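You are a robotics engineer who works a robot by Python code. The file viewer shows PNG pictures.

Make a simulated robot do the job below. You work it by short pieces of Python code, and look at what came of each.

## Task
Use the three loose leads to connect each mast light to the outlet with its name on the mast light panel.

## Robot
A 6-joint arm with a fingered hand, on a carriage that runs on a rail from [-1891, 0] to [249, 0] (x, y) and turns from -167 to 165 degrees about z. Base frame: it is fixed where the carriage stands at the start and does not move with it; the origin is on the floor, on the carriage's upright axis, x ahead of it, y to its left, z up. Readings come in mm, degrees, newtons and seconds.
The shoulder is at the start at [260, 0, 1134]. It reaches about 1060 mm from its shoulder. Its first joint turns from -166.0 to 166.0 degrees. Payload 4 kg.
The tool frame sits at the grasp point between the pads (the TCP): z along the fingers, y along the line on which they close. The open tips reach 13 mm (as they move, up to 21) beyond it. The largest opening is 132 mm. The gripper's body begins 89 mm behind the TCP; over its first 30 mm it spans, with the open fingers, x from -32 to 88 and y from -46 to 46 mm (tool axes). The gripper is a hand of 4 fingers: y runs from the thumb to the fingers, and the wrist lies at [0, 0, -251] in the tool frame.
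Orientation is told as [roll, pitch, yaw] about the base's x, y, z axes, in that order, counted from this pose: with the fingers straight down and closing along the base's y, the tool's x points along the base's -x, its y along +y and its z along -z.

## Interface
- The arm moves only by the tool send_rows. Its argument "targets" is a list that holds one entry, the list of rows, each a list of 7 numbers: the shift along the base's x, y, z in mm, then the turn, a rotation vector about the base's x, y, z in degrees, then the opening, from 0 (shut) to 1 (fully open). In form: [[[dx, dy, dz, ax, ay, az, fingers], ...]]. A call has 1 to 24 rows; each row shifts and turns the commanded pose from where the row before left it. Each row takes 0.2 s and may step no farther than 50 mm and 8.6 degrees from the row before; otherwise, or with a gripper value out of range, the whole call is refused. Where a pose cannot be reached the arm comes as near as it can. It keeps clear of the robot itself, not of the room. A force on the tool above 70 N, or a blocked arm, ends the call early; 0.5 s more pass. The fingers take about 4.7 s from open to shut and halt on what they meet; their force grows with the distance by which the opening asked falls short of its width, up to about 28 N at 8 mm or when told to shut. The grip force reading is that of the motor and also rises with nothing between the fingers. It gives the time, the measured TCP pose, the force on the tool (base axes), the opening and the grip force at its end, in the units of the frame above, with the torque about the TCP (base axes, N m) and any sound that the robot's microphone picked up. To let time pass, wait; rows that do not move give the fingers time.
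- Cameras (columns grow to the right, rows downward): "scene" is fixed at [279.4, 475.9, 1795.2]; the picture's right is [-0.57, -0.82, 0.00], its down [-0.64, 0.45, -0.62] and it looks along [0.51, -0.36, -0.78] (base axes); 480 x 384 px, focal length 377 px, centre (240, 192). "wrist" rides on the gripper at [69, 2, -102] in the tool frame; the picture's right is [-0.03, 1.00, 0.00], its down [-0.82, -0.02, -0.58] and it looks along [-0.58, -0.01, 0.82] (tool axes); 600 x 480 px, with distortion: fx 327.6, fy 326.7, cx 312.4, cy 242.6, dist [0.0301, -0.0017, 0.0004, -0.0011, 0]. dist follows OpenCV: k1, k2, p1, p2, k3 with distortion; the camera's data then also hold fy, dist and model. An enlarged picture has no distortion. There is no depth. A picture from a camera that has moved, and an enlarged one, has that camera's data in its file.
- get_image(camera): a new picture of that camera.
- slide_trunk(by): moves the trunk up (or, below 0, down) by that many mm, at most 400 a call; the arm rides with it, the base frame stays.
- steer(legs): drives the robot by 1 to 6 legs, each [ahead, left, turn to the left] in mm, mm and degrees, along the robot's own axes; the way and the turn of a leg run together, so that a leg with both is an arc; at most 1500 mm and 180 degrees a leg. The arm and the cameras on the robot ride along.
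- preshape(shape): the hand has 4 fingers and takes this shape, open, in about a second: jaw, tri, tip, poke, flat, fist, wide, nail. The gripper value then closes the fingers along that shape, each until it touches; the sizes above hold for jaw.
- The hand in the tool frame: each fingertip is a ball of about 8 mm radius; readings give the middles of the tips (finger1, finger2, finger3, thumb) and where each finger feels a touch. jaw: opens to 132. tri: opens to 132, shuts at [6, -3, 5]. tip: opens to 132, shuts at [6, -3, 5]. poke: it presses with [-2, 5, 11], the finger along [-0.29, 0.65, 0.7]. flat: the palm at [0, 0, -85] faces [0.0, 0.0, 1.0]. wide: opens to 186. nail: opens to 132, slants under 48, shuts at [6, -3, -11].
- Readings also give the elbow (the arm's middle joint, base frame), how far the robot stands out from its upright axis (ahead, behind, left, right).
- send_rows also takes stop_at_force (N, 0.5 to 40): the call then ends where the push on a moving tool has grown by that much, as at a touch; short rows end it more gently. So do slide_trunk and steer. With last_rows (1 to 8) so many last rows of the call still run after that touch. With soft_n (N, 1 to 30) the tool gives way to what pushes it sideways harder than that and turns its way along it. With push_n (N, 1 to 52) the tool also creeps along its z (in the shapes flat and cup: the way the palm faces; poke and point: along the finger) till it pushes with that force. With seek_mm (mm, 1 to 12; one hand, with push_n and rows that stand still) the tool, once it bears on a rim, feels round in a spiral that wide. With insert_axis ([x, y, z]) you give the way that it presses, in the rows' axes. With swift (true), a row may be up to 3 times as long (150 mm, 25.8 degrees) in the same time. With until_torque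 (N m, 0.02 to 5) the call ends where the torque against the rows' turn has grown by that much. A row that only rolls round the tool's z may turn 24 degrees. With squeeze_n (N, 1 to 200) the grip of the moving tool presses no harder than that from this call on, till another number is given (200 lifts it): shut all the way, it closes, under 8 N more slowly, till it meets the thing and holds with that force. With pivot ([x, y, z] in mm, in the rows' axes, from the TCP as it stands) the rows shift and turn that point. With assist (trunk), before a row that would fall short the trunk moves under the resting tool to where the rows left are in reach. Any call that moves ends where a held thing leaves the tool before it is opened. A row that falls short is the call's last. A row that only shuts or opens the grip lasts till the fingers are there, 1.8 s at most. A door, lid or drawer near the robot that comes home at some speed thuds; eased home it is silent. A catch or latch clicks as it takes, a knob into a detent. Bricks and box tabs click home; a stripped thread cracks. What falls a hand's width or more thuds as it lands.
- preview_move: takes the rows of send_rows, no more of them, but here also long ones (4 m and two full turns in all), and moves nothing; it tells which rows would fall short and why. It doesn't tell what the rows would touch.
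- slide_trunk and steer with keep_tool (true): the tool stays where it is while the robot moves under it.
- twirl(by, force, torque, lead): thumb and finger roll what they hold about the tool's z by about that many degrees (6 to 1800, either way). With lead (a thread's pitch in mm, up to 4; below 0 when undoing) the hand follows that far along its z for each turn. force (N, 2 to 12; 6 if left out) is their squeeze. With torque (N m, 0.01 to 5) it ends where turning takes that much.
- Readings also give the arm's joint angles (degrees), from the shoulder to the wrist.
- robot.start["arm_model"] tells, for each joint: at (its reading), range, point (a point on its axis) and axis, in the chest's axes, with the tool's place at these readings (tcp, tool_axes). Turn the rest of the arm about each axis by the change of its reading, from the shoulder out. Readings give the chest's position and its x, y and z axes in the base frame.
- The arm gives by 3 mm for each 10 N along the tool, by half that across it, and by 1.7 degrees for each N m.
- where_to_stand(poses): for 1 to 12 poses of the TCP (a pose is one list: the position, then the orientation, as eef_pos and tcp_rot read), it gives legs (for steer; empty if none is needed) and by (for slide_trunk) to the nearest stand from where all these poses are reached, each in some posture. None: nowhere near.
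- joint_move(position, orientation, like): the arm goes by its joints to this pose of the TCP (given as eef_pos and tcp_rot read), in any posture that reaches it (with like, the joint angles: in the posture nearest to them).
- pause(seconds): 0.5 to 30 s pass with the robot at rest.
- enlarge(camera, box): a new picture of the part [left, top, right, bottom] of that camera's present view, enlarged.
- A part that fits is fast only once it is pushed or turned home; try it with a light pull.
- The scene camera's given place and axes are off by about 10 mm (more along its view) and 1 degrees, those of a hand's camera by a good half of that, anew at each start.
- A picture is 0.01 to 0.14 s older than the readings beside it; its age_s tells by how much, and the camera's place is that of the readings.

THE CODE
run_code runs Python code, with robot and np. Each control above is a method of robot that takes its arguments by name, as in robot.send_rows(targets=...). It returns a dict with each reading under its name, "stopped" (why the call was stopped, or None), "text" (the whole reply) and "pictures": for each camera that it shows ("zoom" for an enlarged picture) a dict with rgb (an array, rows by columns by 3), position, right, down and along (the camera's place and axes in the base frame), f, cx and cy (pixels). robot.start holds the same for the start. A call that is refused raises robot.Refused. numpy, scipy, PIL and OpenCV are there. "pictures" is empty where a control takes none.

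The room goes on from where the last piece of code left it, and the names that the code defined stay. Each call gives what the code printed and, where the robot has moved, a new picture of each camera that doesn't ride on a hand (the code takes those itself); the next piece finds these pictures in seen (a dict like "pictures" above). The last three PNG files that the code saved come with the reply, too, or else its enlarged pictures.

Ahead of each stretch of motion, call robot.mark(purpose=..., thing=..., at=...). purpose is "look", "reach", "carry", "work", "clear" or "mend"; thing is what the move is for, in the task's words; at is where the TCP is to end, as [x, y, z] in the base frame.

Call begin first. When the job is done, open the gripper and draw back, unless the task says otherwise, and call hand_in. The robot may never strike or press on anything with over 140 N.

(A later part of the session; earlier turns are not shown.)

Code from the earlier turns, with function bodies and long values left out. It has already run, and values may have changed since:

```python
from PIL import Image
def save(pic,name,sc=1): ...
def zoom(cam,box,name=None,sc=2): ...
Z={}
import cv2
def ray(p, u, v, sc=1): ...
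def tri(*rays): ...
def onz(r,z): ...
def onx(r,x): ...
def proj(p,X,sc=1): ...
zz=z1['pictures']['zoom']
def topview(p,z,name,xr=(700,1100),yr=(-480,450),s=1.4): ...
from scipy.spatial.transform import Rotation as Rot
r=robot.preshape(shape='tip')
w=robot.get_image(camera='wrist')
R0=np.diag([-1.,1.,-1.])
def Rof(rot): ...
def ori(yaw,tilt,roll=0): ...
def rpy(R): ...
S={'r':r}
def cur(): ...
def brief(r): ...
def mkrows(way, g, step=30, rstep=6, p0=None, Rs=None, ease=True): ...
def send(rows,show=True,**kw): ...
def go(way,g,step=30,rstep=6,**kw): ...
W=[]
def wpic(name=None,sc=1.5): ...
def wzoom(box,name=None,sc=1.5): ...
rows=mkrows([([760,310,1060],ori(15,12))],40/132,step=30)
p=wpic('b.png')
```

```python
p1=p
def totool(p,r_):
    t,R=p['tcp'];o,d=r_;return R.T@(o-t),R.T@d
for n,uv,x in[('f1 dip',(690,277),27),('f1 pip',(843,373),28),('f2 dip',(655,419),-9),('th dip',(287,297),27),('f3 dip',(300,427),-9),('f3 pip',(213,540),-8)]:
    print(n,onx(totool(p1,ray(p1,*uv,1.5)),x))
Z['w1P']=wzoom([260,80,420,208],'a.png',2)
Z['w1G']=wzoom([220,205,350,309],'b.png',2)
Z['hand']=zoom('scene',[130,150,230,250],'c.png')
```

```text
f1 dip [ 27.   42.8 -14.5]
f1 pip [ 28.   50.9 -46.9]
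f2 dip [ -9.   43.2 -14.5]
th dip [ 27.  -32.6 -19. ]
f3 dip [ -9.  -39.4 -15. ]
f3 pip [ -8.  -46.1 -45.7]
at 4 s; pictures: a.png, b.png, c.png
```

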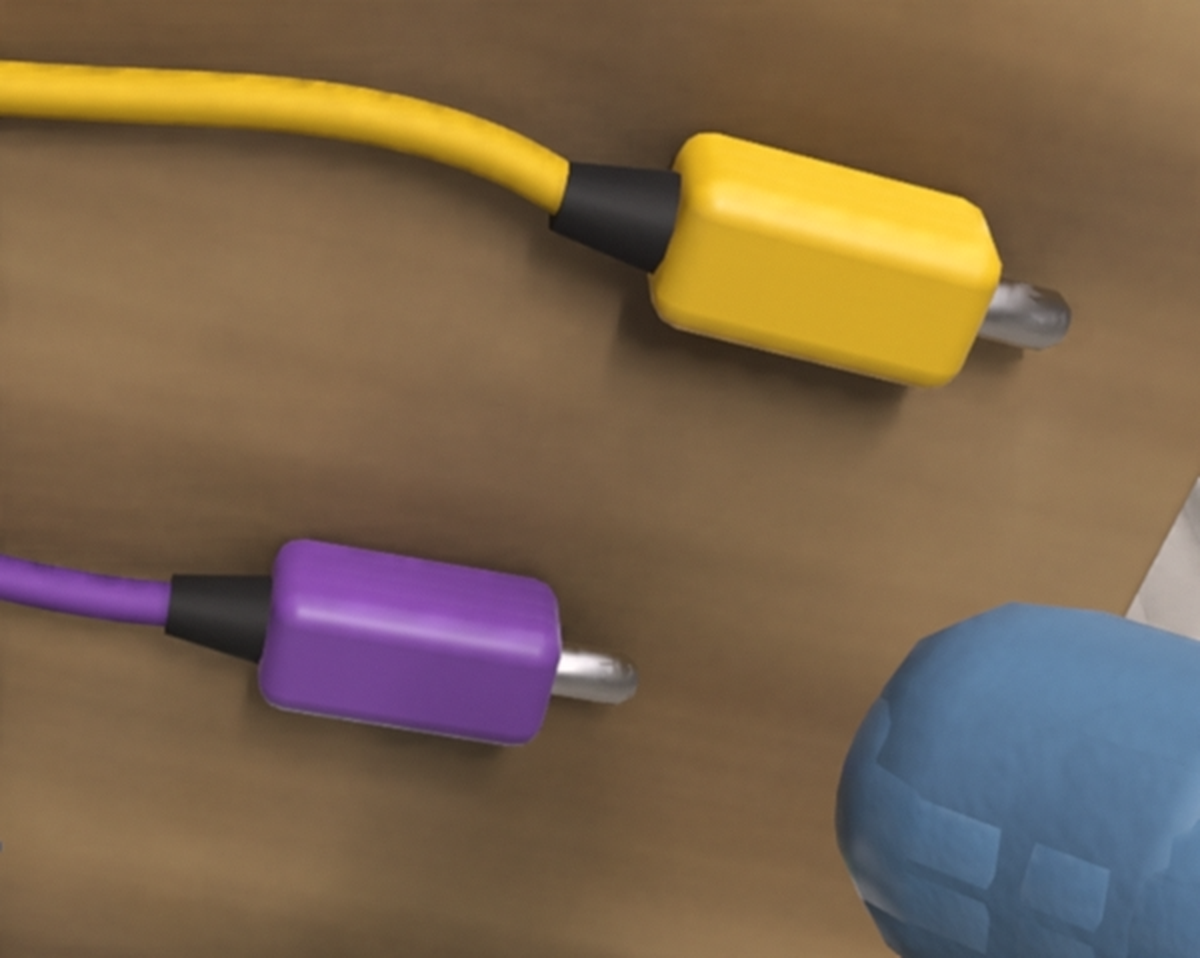

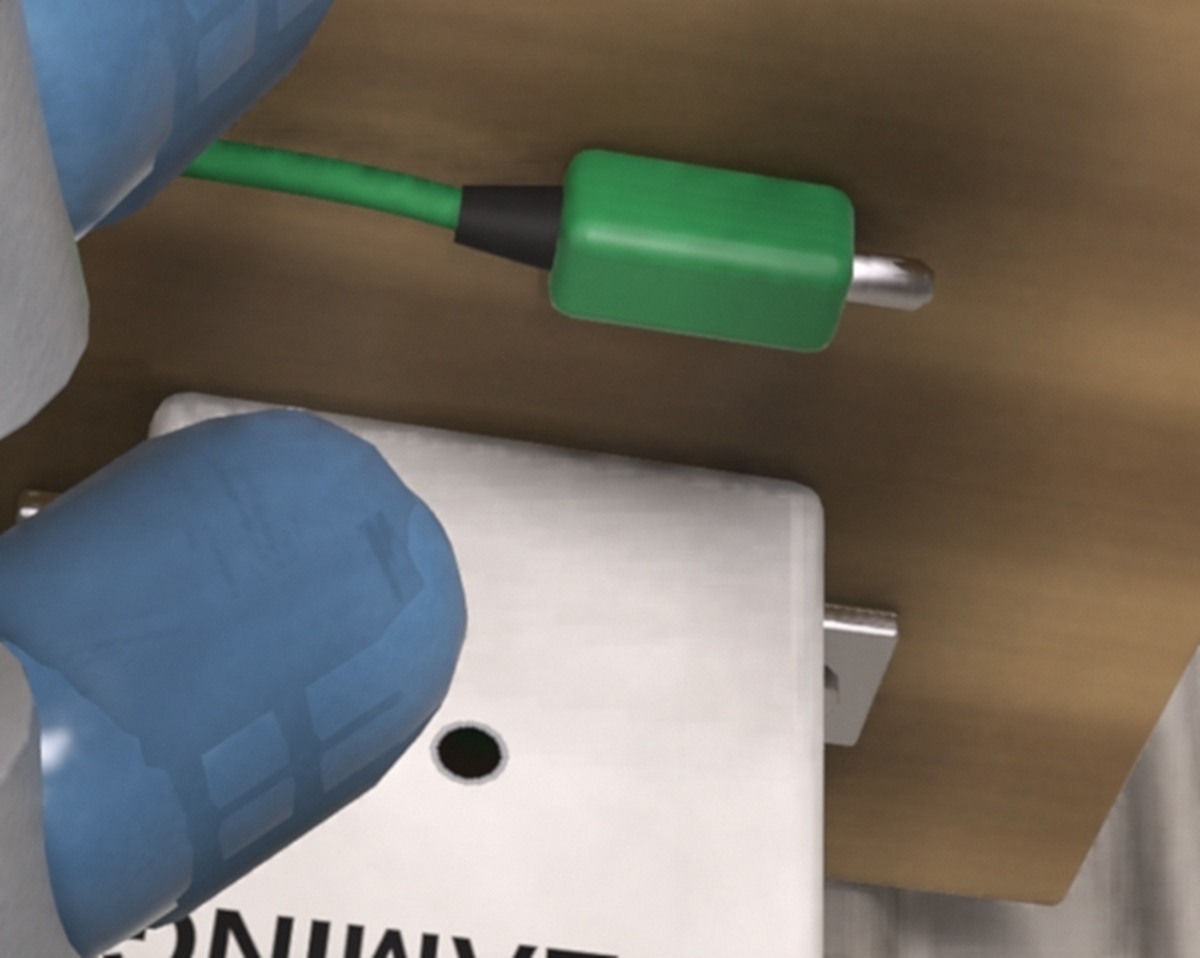

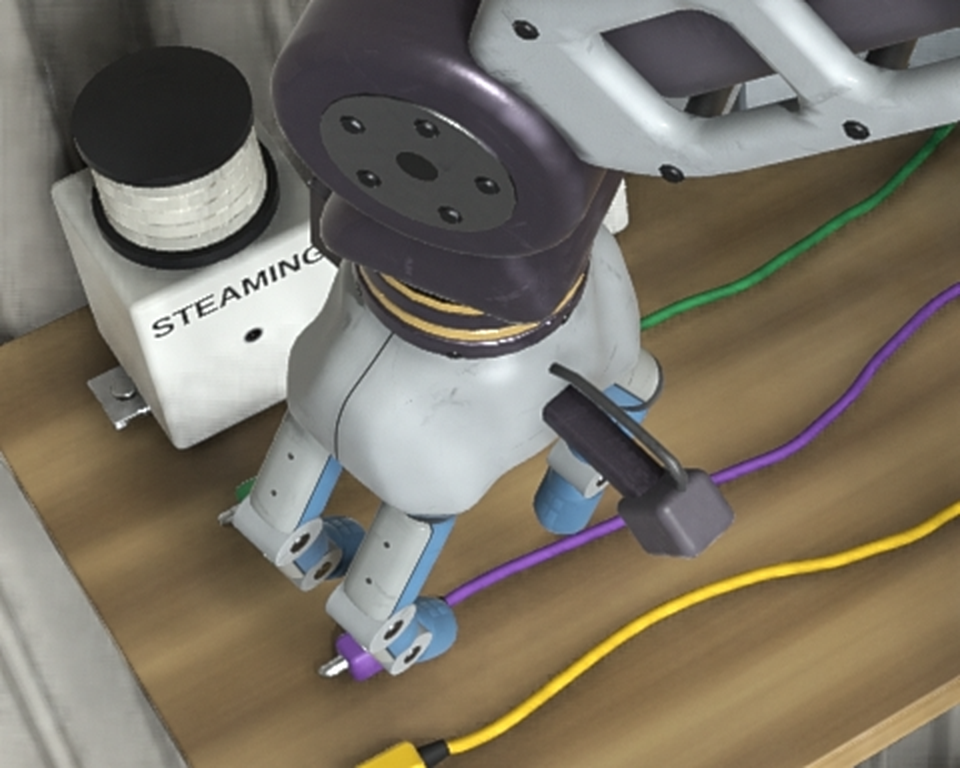

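```python
from scipy.optimize import least_squares
from scipy import ndimage as ndi
def chroma(p,col):
    a=ndi.gaussian_filter(np.asarray(p['rgb']).astype(float),(0.7,0.7,0))
    R,G,B=a[...,0],a[...,1],a[...,2]
    if col=='g': return G-np.maximum(R,B)
    if col=='p': return np.minimum(R,B)-G
    if col=='y': return np.minimum(R,G)-B
    if col=='b': return np.minimum(B-R,(B-G)*3).clip(None,(G-R)*3)
THR={'g':8,'p':12,'y':62,'b':14}
def plugmask(p,col,k,seed=None):
    m=(chroma(p,col)>THR[col]).astype(np.uint8)
    m=ndi.binary_fill_holes(m).astype(np.uint8)
    ker=cv2.getStructuringElement(cv2.MORPH_ELLIPSE,(k,k))
    mo=cv2.morphologyEx(m,cv2.MORPH_OPEN,ker)
    lab,n=ndi.label(mo)
    dt=ndi.distance_transform_edt(mo)
    i=lab.flat[np.argmax(dt)] if seed is None else lab[int(seed[1]),int(seed[0])]
    return lab==i
def contour(p,col,k=5,hull=True,n=120,seed=None):
    m=plugmask(p,col,k,seed)
    c=max(cv2.findContours(m.astype(np.uint8),cv2.RETR_EXTERNAL,cv2.CHAIN_APPROX_NONE)[0],key=len)
    h=cv2.convexHull(c);c=c[:,0].astype(float)
    sm=ndi.gaussian_filter1d(c,4,axis=0,mode='wrap');t=np.roll(sm,-2,0)-np.roll(sm,2,0);t/=np.linalg.norm(t,axis=1)[:,None]
    nrm=np.c_[t[:,1],-t[:,0]]
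    if np.mean(np.sum(nrm*(c-c.mean(0)),1))<0:nrm=-nrm
    keep=np.ones(len(c),bool)
    if hull: keep&=np.array([abs(cv2.pointPolygonTest(h,tuple(q),True))<1.8 for q in c])
    bl=ndi.binary_dilation(ndi.binary_opening(chroma(p,'b')>THR['b'],iterations=3),iterations=8)
    keep&=~bl[c[:,1].astype(int),c[:,0].astype(int)]
    Hh,Ww=m.shape;keep&=(c[:,0]>6)&(c[:,1]>6)&(c[:,0]<Ww-7)&(c[:,1]<Hh-7)
    ch=chroma(p,col);s=np.arange(-4,4.01,.25);out=[]
    for q,nn in zip(sm[keep],nrm[keep]):
        pr=ndi.map_coordinates(ch,[q[1]+s*nn[1],q[0]+s*nn[0]],order=1)
        g=np.clip(-np.gradient(pr),0,None)**2
        out.append(q+nn*(g@s)/max(g.sum(),1e-9)+.5)
    out=np.array(out)
    return out[np.linspace(0,len(out)-1,min(n,len(out))).astype(int)]
def sockpix(p,u,v,rad=40):
    a=np.asarray(p['rgb']).astype(float).mean(2)
    u=int(u);v=int(v);u0=max(0,u-rad);v0=max(0,v-rad)
    sub=a[v0:v+rad,u0:u+rad]
    lo=np.median(a[v-1:v+2,u-1:u+2]);hi=np.percentile(sub,75)
    lab,n=ndi.label(sub<lo+.35*(hi-lo));m=ndi.binary_fill_holes(lab==lab[v-v0,u-u0])
    yy,xx=np.nonzero(m)
    ev=np.linalg.eigvalsh(np.cov(xx,yy))
    return np.array([xx.mean()+u0+.5,yy.mean()+v0+.5]),4*np.sqrt(ev)
CAL={'w':np.zeros(6),'s':np.zeros(6)}
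def cam(p,cal=None):
    cal=cal or CAL
    A=np.array([p['right'],p['down'],p['along']],float).T
    U,_,Vt=np.linalg.svd(A);A=U@Vt
    c=cal['w'] if 'tcp' in p else cal['s']
    q=dict(p);q['position']=np.array(p['position'])+A@c[:3]
    A=A@Rot.from_rotvec(c[3:],degrees=True).as_matrix()
    q['right'],q['down'],q['along']=A.T
    return q
def rays(p,uv):
    uv=np.atleast_2d(uv)
    if 'dist' in p: return p['position'],np.array([ray(p,*q)[1] for q in uv])
    d=p['along'][None]+((uv[:,0]-p['cx'])/p['f'])[:,None]*p['right']+((uv[:,1]-p['cy'])/p.get('fy',p['f']))[:,None]*p['down']
    return p['position'],d/np.linalg.norm(d,axis=1)[:,None]
SG=np.array([[i,j,k] for i in(-1,1) for j in(-1,1) for k in(-1,1)],float)
ED=np.array([(i,j) for i in range(8) for j in range(i) if np.abs(SG[i]-SG[j]).sum()==2])
def boxres(o,d,c,R,dims):
    L,Wd,H,rr=dims
    P=c+(SG*(np.array([L,Wd,H])/2-rr))@R.T-o
    Q=P[None]-(d@P.T)[:,:,None]*d[:,None,:]
    A=Q[:,ED[:,0]];B=Q[:,ED[:,1]];AB=B-A
    t=np.clip(-(A*AB).sum(-1)/((AB*AB).sum(-1)+1e-12),0,1)
    dist=np.linalg.norm(A+t[...,None]*AB,axis=-1).min(1)
    ol=R.T@(o-c);dl=d@R;hb=np.array([L,Wd,H])/2-rr
    t1=(-hb-ol)/dl;t2=(hb-ol)/dl
    ins=np.minimum(t1,t2).max(1)<np.maximum(t1,t2).min(1)
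    return np.where(ins,-dist,dist)-rr
def Rz(a): return Rot.from_euler('z',a,degrees=True).as_matrix()
def showpts(p,pts,name,sc=1.5,extra=None):
    im=cv2.resize(np.asarray(p['rgb']).astype(np.uint8),None,fx=sc,fy=sc,interpolation=cv2.INTER_CUBIC)
    for q in pts: cv2.circle(im,(int(q[0]*sc),int(q[1]*sc)),1,(255,0,0),-1)
    for q in (extra if extra is not None else []): cv2.drawMarker(im,(int(q[0]*sc),int(q[1]*sc)),(0,255,255),cv2.MARKER_CROSS,14,1)
    Image.fromarray(im).save(name)
OB=[]
for col,views in[('g',['wP','w1G','sP']),('p',['wP','w1P','sP']),('y',['wP','w1P','sP'])]:
    for v in views: OB.append((col+'L',Z[v],contour(Z[v],col)))
showpts(Z['w1P'],np.vstack([o[2] for o in OB if o[1] is Z['w1P']]),'a.png')
PT=[('St',Z['wL'],sockpix(Z['wL'],402,156,15)[0]),('An',Z['wL'],sockpix(Z['wL'],162,160,15)[0]),('St',Z['w1G'],sockpix(Z['w1G'],235,376,22)[0]),
    ('St',Z['sL'],sockpix(Z['sL'],146,257,12)[0]),('An',Z['sL'],sockpix(Z['sL'],323,170,12)[0])]
print(sockpix(Z['w1G'],235,376,22),Z['w1G']['f'])
print(tri(ray(PT[0][1],*PT[0][2]),ray(PT[2][1],*PT[2][2])))
def f(x):
    out=[]
    for n,p,c in OB:
        if 'tcp' not in p: continue
        i='gpy'.index(n[0]);q=x[4+4*i:8+4*i]
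        out.append(boxres(*rays(cam(p),c),q[:3],Rz(q[3]),x[:4]))
    return np.concatenate(out)
so=least_squares(f,[32,15,15,2.5,937,322,897,90,857,322,897,90,806,351,897,90],loss='soft_l1',f_scale=.3)
print(so.x.reshape(-1,4),np.std(so.fun))
```

```text
(array([234.7, 376.5]), array([25.3, 31.6])) 1506.7
(array([945.7, 314.4, 957.2]), array([0.9, 0.9]))
[[ 31.1  21.8   4.8  -1.1]
 [897.6 330.2 925.1  90.8]
 [821.1 329.3 925.2  92. ]
 [769.2 357.  926.   90.3]] 0.5422767303482267
at 4 s; pictures: a.png
```

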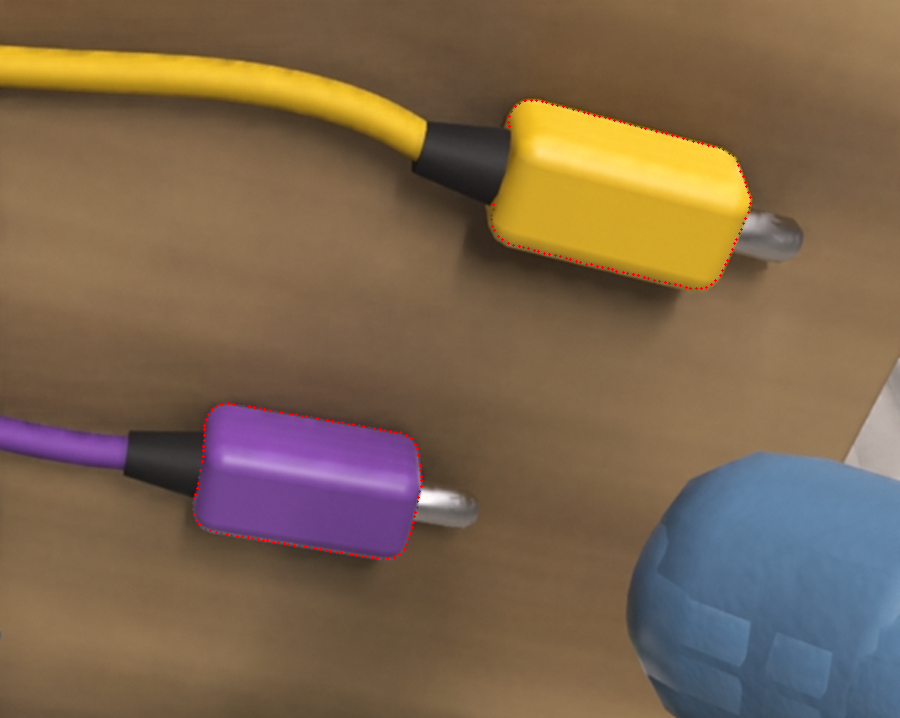

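```python
# fingertip ball silhouettes in the wrist camera
Z['w1F']=wzoom([200,140,440,332],'a.png',2)
p=Z['w1F'];t,R=cur()
ft=np.array(S['r']['fingertips'])
im=cv2.resize(p['rgb'].astype(np.uint8),None,fx=2,fy=2,interpolation=cv2.INTER_CUBIC)
def sphere_outline(q,X,rad):
    d=X-q['position'];D=np.linalg.norm(d);d/=D
    a=np.cross(d,[0.1,0.2,1]);a/=np.linalg.norm(a);b=np.cross(d,a)
    rr=rad/np.sqrt(1-(rad/D)**2)
    return np.array([proj(q,X+rr*(a*np.cos(th)+b*np.sin(th))) for th in np.linspace(0,2*np.pi,60)])
showpts(p,np.vstack([sphere_outline(cam(p),t+R@f_,8) for f_ in ft]),'a.png',2)
p=Z['hand']
showpts(p,np.vstack([sphere_outline(cam(p),t+R@f_,8) for f_ in ft]),'b.png',2.5)
```

```text
at 4 s; pictures: a.png, b.png
```

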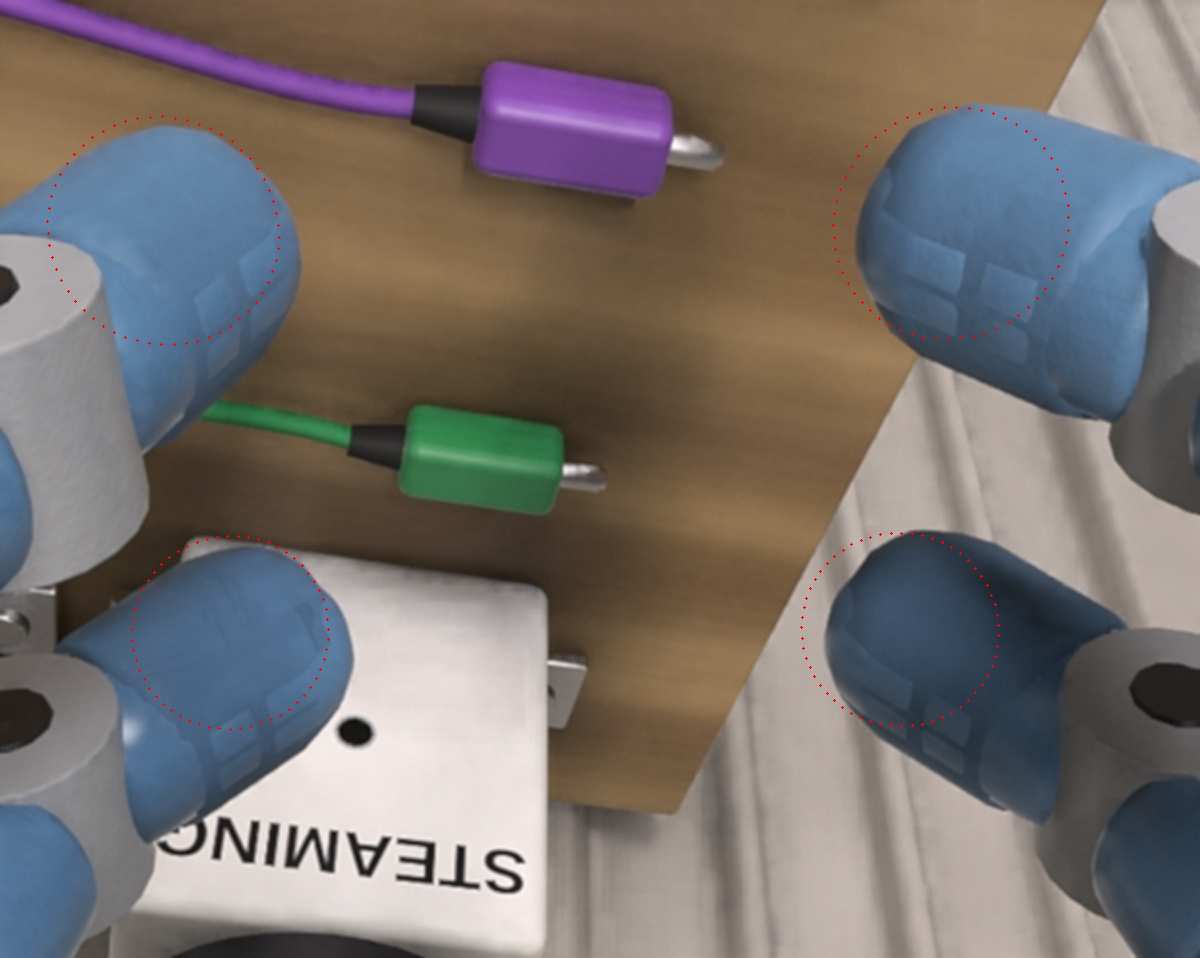

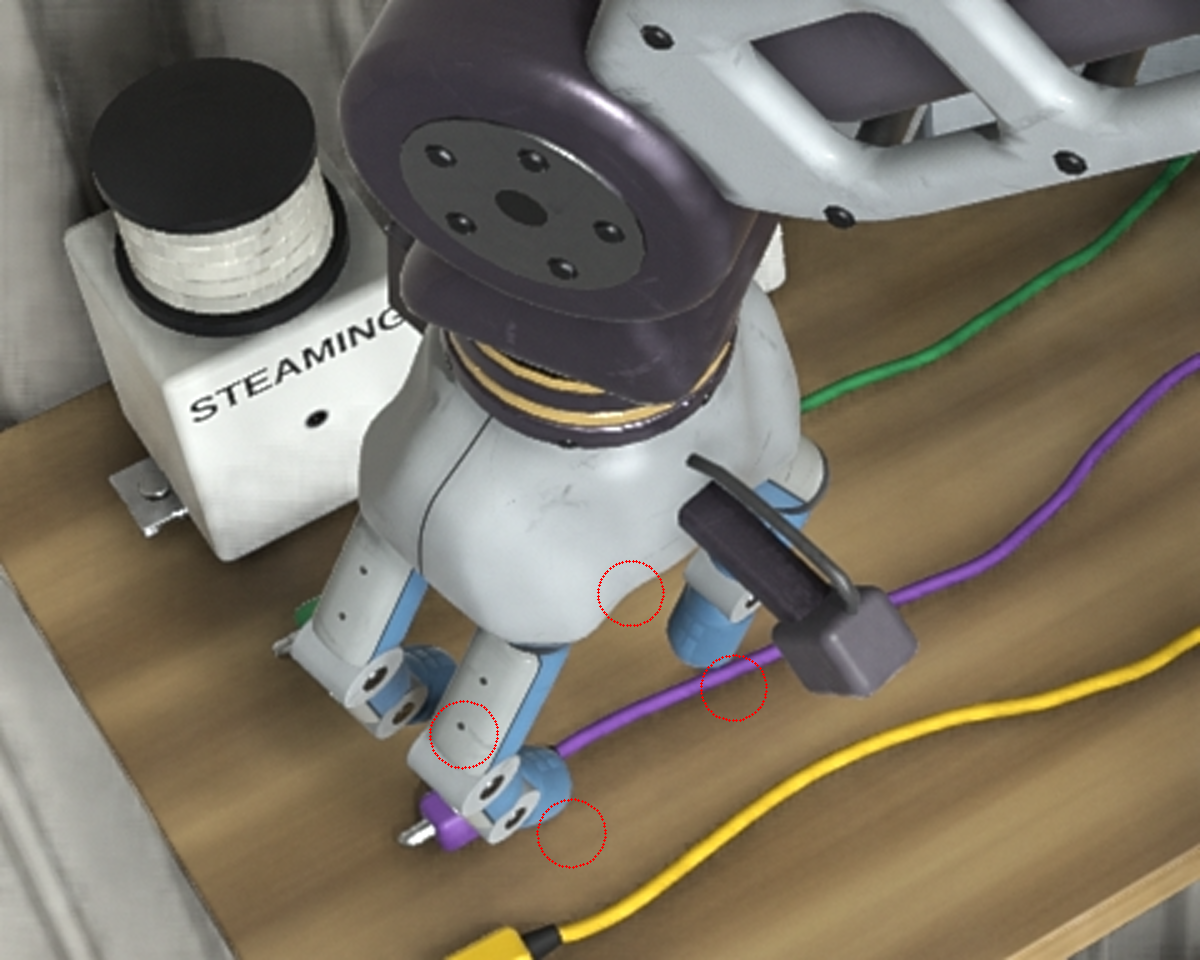

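```python
def tipcontours(p,ft,which=range(4)):
    t,R=p['tcp'];q=cam(p);ch=chroma(p,'b');out=[]
    for i in which:
        X=t+R@ft[i];c=proj(q,X);ol=sphere_outline(q,X,8)
        back=proj(q,t+R@(ft[i]+[0,13*np.sign(ft[i][1]),-19]))-c;back/=np.linalg.norm(back)
        pts=[]
        for o in ol:
            d=o-c;L=np.linalg.norm(d);d/=L
            if d@back>-0.15: continue
            s=np.arange(.6*L,1.45*L,.25)
            pr=ndi.map_coordinates(ch,[c[1]-.5+s*d[1],c[0]-.5+s*d[0]],order=1)
            if pr[0]<14 or pr.min()>10: continue
            j=np.argmax(pr<12);pts.append(c+d*s[j])
        if len(pts)>3: out.append((p,X,np.array(pts)))
    return out
FT=tipcontours(Z['w1F'],ft)
KP=[(Z['hand'],t+R@ft[3],np.array([701,633])/2.5),(Z['hand'],t+R@ft[0],np.array([537,780])/2.5),(Z['hand'],t+R@ft[1],np.array([425,679])/2.5)]
PL={'gL':[910,328,90],'pL':[830,328,90],'yL':[780,355,90]}
PP={'St':[955,312,950],'An':[955,190,950]}
G={'dims':np.array([32,15,15,2.5]),'zp':915.}
def BA(verbose=True):
    pl=sorted({o[0] for o in OB});pp=sorted({o[0] for o in PT})
    x0=np.concatenate([CAL['w'],CAL['s'],G['dims'],[G['zp']]]+[PL[k] for k in pl]+[PP[k] for k in pp])
    n0=17;n1=n0+3*len(pl)
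    def f(x,det=False):
        cal={'w':x[:6],'s':x[6:12]};out=[x[:6]/[4,4,4,.6,.6,.6],x[6:12]/[10,10,20,1,1,1],(x[12:16]-[32,15,15,2.5])/[3,3,3,.7]]
        info=[]
        for n,p,c in OB:
            q=x[n0+3*pl.index(n):][:3];cp=cam(p,cal)
            D=np.linalg.norm(cp['position']-[q[0],q[1],x[16]])
            e=boxres(*rays(cp,c),np.array([q[0],q[1],x[16]]),Rz(q[2]),x[12:16]);info.append((n,int(D),np.sqrt(np.mean(e**2))))
            out.append(e/(.15+D/1500)*np.sqrt(8/len(c)))
        for n,p,uv in PT:
            X=x[n1+3*pp.index(n):][:3];cp=cam(p,cal);o,d=ray(cp,*uv);D=np.linalg.norm(X-o)
            e=np.cross(X-o,d);out.append(e/(.15+D/1500));info.append((n,int(D),np.linalg.norm(e)))
        for p,X,c in FT:
            o,d=rays(cam(p,cal),c);e=np.linalg.norm(np.cross(X-o,d),axis=1)-8
            out.append(e/.4*np.sqrt(2/len(c)));info.append(('tip',0,np.sqrt(np.mean(e**2))))
        for p,X,uv in KP:
            o,d=ray(cam(p,cal),*uv);e=np.cross(X-o,d);out.append(e/1.0);info.append(('kp',0,np.linalg.norm(e)))
        if det:return info
        return np.concatenate(out)
    so=least_squares(f,x0,loss='soft_l1');x=so.x
    CAL['w']=x[:6];CAL['s']=x[6:12];G['dims']=x[12:16];G['zp']=x[16]
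    sd=np.sqrt(np.diag(np.linalg.pinv(so.jac.T@so.jac)))
    for i,k in enumerate(pl):PL[k]=x[n0+3*i:][:3]
    for i,k in enumerate(pp):PP[k]=x[n1+3*i:][:3]
    if verbose:
        with np.printoptions(precision=2): print(CAL,G,'sd',sd[:6],sd[12:17])
        print(PL);print({k:(PP[k],sd[n1+3*i:][:3]) for i,k in enumerate(pp)})
        print([(a,b,round(float(c),2)) for a,b,c in f(x,True)])
BA()
```

```text
{'w': array([-1.75, -0.78,  1.33,  0.07, -0.08,  0.53]), 's': array([10.06, -0.7 ,  4.72, -0.88, -0.18, -0.36])} {'dims': array([29.98, 17.09,  7.1 , -0.42]), 'zp': np.float64(923.6410842853885)} sd [0.53 0.29 0.98 0.08 0.19 0.29] [0.27 0.31 0.33 0.11 1.37]
{'gL': array([895.4, 326.7,  90.1]), 'pL': array([819.2, 326.4,  92.1]), 'yL': array([771.3, 353.8,  88.5])}
{'An': (array([935.4, 194.2, 960.2]), array([3.7, 1.4, 3. ])), 'St': (array([935.7, 310.7, 961.3]), array([2.5, 0.6, 2. ]))}
[('gL', 683, 0.55), ('gL', 314, 0.21), ('gL', 1075, 0.36), ('pL', 622, 0.45), ('pL', 266, 0.43), ('pL', 1033, 0.42), ('yL', 584, 0.24), ('yL', 249, 0.25), ('yL', 1005, 0.56), ('St', 697, 0.25), ('An', 720, 0.13), ('St', 319, 0.12), ('St', 1071, 0.23), ('An', 1095, 0.26), ('tip', 0, 0.21), ('tip', 0, 0.26), ('tip', 0, 0.35), ('tip', 0, 0.4), ('kp', 0, 0.13), ('kp', 0, 0.48), ('kp', 0, 0.94)]
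at 4 s; pictures: none, as the robot has not moved
```

```python
for d0 in([30,14,14,2],[30,16,12,2],[30,12,16,2]):
    G['dims']=np.array(d0,float);BA()
def wire(c,R,dims):
    P=c+(SG*(np.array(dims[:3])/2))@R.T
    return np.vstack([np.linspace(P[i],P[j],25) for i,j in ED])
p=Z['w1P']
showpts(p,[proj(cam(p),X) for k in('yL','pL') for X in wire(np.array([*PL[k][:2],G['zp']]),Rz(PL[k][2]),G['dims'])],'a.png',2)
```

```text
{'w': array([-1.39, -1.02,  1.48, -0.04, -0.23,  0.51]), 's': array([ 4.52,  1.92, 14.05, -0.8 ,  0.1 , -0.15])} {'dims': array([29.59, 13.72, 14.06,  2.66]), 'zp': np.float64(926.4537635513144)} sd [0.54 0.28 0.97 0.07 0.2  0.3 ] [0.29 0.46 0.6  0.46 1.32]
{'gL': array([893. , 325.7,  90.2]), 'pL': array([817.5, 325.5,  91.7]), 'yL': array([769. , 352.7,  88.5])}
{'An': (array([930.1, 195. , 964.8]), array([3.5, 1.3, 2.9])), 'St': (array([931.8, 309.9, 964.7]), array([2.4, 0.6, 2. ]))}
[('gL', 679, 0.15), ('gL', 310, 0.1), ('gL', 1061, 0.26), ('pL', 619, 0.22), ('pL', 262, 0.15), ('pL', 1019, 0.29), ('yL', 581, 0.17), ('yL', 245, 0.11), ('yL', 991, 0.24), ('St', 692, 0.09), ('An', 713, 0.02), ('St', 314, 0.03), ('St', 1056, 0.1), ('An', 1078, 0.04), ('tip', 0, 0.2), ('tip', 0, 0.25), ('tip', 0, 0.35), ('tip', 0, 0.38), ('kp', 0, 0.17), ('kp', 0, 0.26), ('kp', 0, 0.44)]
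{'w': array([-1.39, -1.02,  1.48, -0.04, -0.23,  0.51]), 's': array([ 4.52,  1.92, 14.05, -0.8 ,  0.1 , -0.15])} {'dims': array([29.59, 13.72, 14.06,  2.66]), 'zp': np.float64(926.4537623619867)} sd [0.54 0.28 0.97 0.07 0.2  0.3 ] [0.29 0.46 0.6  0.46 1.32]
{'gL': array([893. , 325.7,  90.2]), 'pL': array([817.5, 325.5,  91.7]), 'yL': array([769. , 352.7,  88.5])}
{'An': (array([930.1, 195. , 964.8]), array([3.5, 1.3, 2.9])), 'St': (array([931.8, 309.9, 964.7]), array([2.4, 0.6, 2. ]))}
[('gL', 679, 0.15), ('gL', 310, 0.1), ('gL', 1061, 0.26), ('pL', 619, 0.22), ('pL', 262, 0.15), ('pL', 1019, 0.29), ('yL', 581, 0.17), ('yL', 245, 0.11), ('yL', 991, 0.24), ('St', 692, 0.09), ('An', 713, 0.02), ('St', 314, 0.03), ('St', 1056, 0.1), ('An', 1078, 0.04), ('tip', 0, 0.2), ('tip', 0, 0.25), ('tip', 0, 0.35), ('tip', 0, 0.38), ('kp', 0, 0.17), ('kp', 0, 0.26), ('kp', 0, 0.44)]
{'w': array([-1.39, -1.02,  1.48, -0.04, -0.23,  0.51]), 's': array([ 4.52,  1.92, 14.05, -0.8 ,  0.1 , -0.15])} {'dims': array([29.59, 13.72, 14.06,  2.66]), 'zp': np.float64(926.4537655676011)} sd [0.54 0.28 0.97 0.07 0.2  0.3 ] [0.29 0.46 0.6  0.46 1.32]
{'gL': array([893. , 325.7,  90.2]), 'pL': array([817.5, 325.5,  91.7]), 'yL': array([769. , 352.7,  88.5])}
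{'An': (array([930.1, 195. , 964.8]), array([3.5, 1.3, 2.9])), 'St': (array([931.8, 309.9, 964.7]), array([2.4, 0.6, 2. ]))}
[('gL', 679, 0.15), ('gL', 310, 0.1), ('gL', 1061, 0.26), ('pL', 619, 0.22), ('pL', 262, 0.15), ('pL', 1019, 0.29), ('yL', 581, 0.17), ('yL', 245, 0.11), ('yL', 991, 0.24), ('St', 692, 0.09), ('An', 713, 0.02), ('St', 314, 0.03), ('St', 1056, 0.1), ('An', 1078, 0.04), ('tip', 0, 0.2), ('tip', 0, 0.25), ('tip', 0, 0.35), ('tip', 0, 0.38), ('kp', 0, 0.17), ('kp', 0, 0.26), ('kp', 0, 0.44)]
at 4 s; pictures: a.png
```

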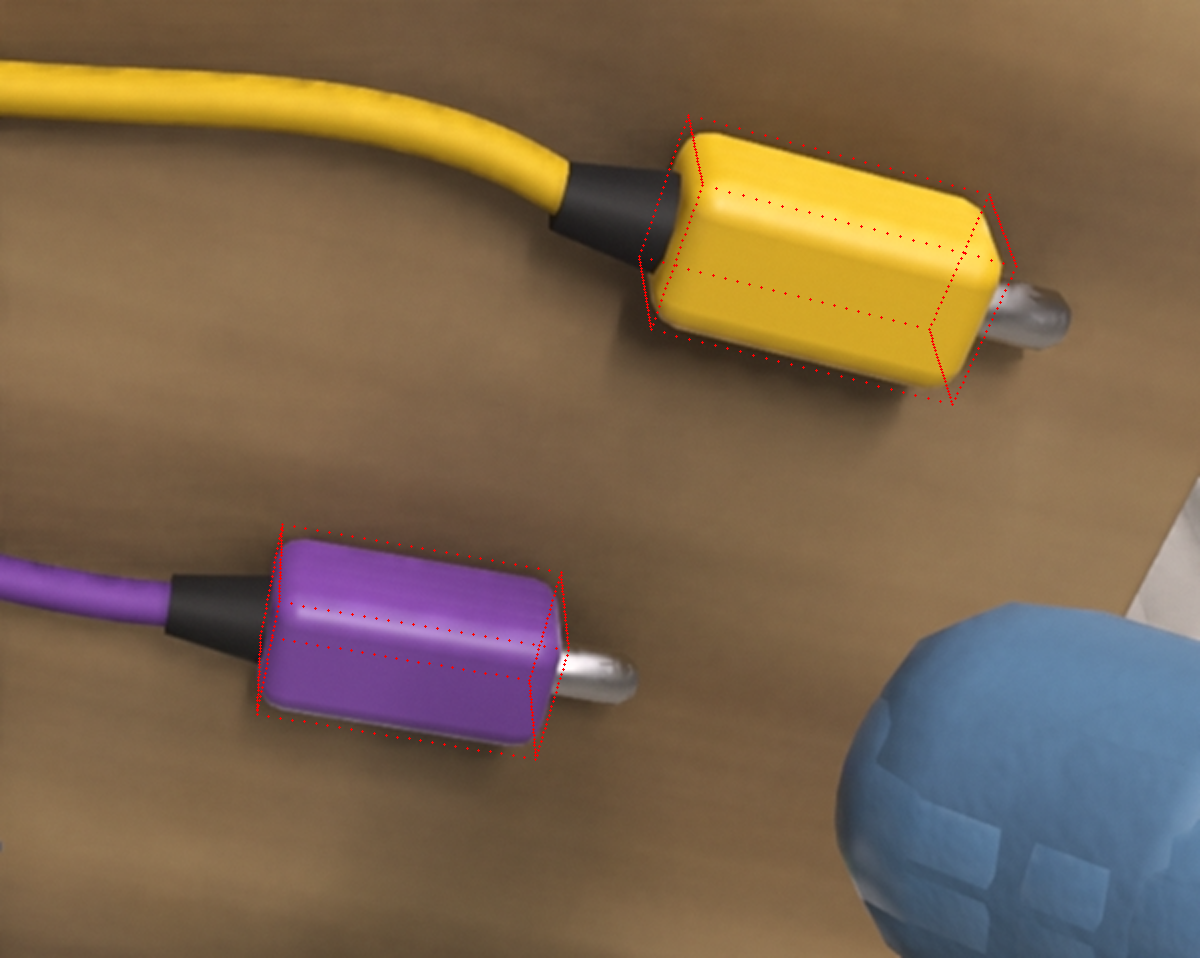

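```python
zb=G['zp']-7;zs=PP['St'][2];xf=PP['St'][0]
cM,cR,cL=cam(Z['sM']),cam(Z['sR']),cam(Z['sL'])
for n,v,uv in[('pDe','sM',(167,274)),('pAn','sM',(258,230)),('pSt','sM',(344,187)),('De','sR',(176,164))]:
    q=sockpix(Z[v],*uv,10)[0];PP[n]=onz(ray(cam(Z[v]),*q),zs);print(n,PP[n]);G['uv'+n]=(Z[v],q)
print('panel bottom',onz(ray(cM,240,686,2),zb),onz(ray(cM,765,428,2),zb))
print('panel top',onx(ray(cM,228,443,2),xf),onx(ray(cM,789,181,2),xf))
print('deck bottom',onz(ray(cR,250,463,2),zb),onz(ray(cR,413,384,2),zb))
print('deck top',onx(ray(cR,278,273,2),xf),onx(ray(cR,450,195,2),xf))
print('st bottom',onz(ray(cL,200,658,2),zb),onz(ray(cL,428,545,2),zb))
print('an bottom',onz(ray(cL,550,483,2),zb),onz(ray(cL,762,377,2),zb))
print('st top',onx(ray(cL,143,480,2),xf),onx(ray(cL,388,366,2),xf))
zt=onx(ray(cL,143,480,2),xf)[2]
print('st top back',onz(ray(cL,40,328,2),zt))
print('ring St', [onz(ray(cL,*uv,2),zt+3) for uv in[(92,350),(326,325),(270,418)]])
for n,uv in[('St lamp top',(180,238)),('An lamp top',(547,10))]: print(n,onx(ray(cL,*uv,2),xf+36))
print('De lamp top',onx(ray(cR,312,115,2),xf+36))
for n,a,b in[('g',(564,385),(459,440)),('p',(721,459),(615,516)),('y',(755,690),(642,747))]:
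    print(n,onz(ray(cR,*a,2),zb+7),onz(ray(cR,*b,2),zb+7))
cp=cam(Z['w1P']);print('purple tip/boot',onz(ray(cp,637,681,2),zb+7),onz(ray(cp,168,603,2),zb+7))
for c in[(38,411),(207,688),(893,281),(681,106)]: print('corner',onz(ray(cam(zz),*c,2),zb))
topview(cam(zz),zb+3,'a.png',xr=(660,1050),yr=(-420,450))
```

```text
pDe [928.7  68.6 964.7]
pAn [927.9   1.  964.7]
pSt [927.2 -66.3 964.7]
De [ 925.2 -226.3  964.7]
panel bottom [932.6 103.2 919.5] [ 928.2 -101.7  919.5]
panel top [ 931.8  101.5 1027.3] [ 931.8 -105.3 1023. ]
deck bottom [ 929.5 -191.3  919.5] [ 927.6 -263.4  919.5]
deck top [ 931.8 -193.3 1000.8] [ 931.8 -268.2  997.7]
st bottom [935.7 347.  919.5] [934.4 273.1 919.5]
an bottom [934.2 231.9 919.5] [933.3 157.8 919.5]
st top [ 931.8  346.1 1007.4] [ 931.8  272.1 1005. ]
st top back [ 997.7  346.4 1007.4]
ring St [array([ 979.3,  338.3, 1010.4]), array([ 950.4,  280.8, 1010.4]), array([ 929.2,  308.7, 1010.4])]
St lamp top [ 967.8  308.4 1048.5]
An lamp top [ 967.8  192.1 1069.1]
De lamp top [ 967.8 -234.7 1022.3]
g [ 892.2 -300.1  926.5] [ 892.2 -251.9  926.5]
p [ 834.4 -318.9  926.5] [ 834.7 -270.3  926.5]
y [ 750.5 -252.6  926.5] [ 753.1 -205.6  926.5]
purple tip/boot [816.8 349.9 926.5] [818.3 300.2 926.5]
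corner [1014.8  399.3  919.5]
corner [696.2 399.4 919.5]
corner [ 688.5 -346.4  919.5]
corner [1003.5 -352.2  919.5]
at 4 s; pictures: a.png
```

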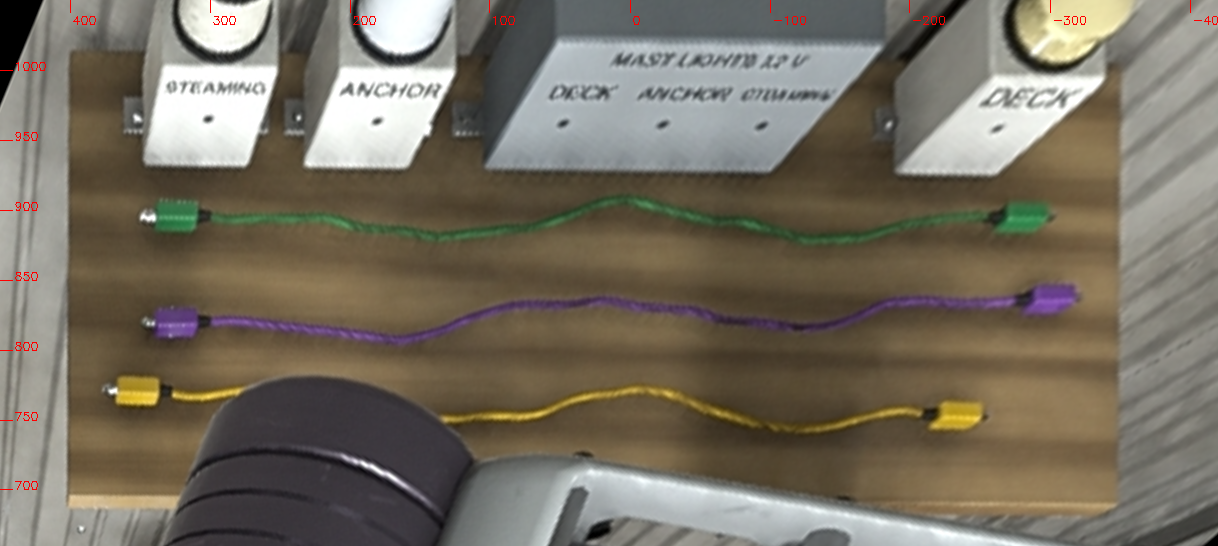

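```python
Pt=np.array([-18,0,4.6])
def at(pin,R): return (np.array(pin,float)-R@Pt,R)
def pinch():
    t,R=cur();return t+R@Pt
robot.mark(purpose='reach',thing='left plug of the green lead',at=[float(v) for v in at([891,324,932.5],ori(90,0,-14))[0]])
rows=mkrows([at([882,324,972],ori(90,0,-14))],21/132,step=25,rstep=7)
print(len(rows));pv=robot.preview_move(targets=[rows])['text'];print(pv)
if 'every row is in reach' in pv:
    send(rows)
    p2=wpic('a.png',2)
    Z['w2']=wzoom([220,150,420,310],'b.png',2)
    Z['h2']=zoom('scene',[115,150,215,250],'c.png')
```

```text
13
every row is in reach
fingertips at the last pose, as now bent (base frame): [[856.0, 288.0, 963.0], [856.0, 324.0, 963.0], [911.0, 324.0, 977.0], [911.0, 288.0, 976.0]]
clock: 7.5
eef_pos: [882.3, 305.1, 974.5]
tcp_rot: [-13.8, 0.1, 89.9]
wrist_force: [0.2, -0.4, -0.1]
ft_torque: [0.01, -0.02, 0.0]
opening: 20.6
gripper_force: 0.0
fingertips: [[17.8, 18.5, 4.8], [-18.0, 19.1, 4.2], [-18.5, -18.2, 5.1], [17.7, -18.4, 5.1]]
joint angles: [-28.6, 42.8, 0.0, 85.1, -10.4, 40.4, -144.0]
joints allow a turn about the tool's z of: [310.0, -30.0]
at 7 s; pictures: scene, a.png, b.png, c.png
```

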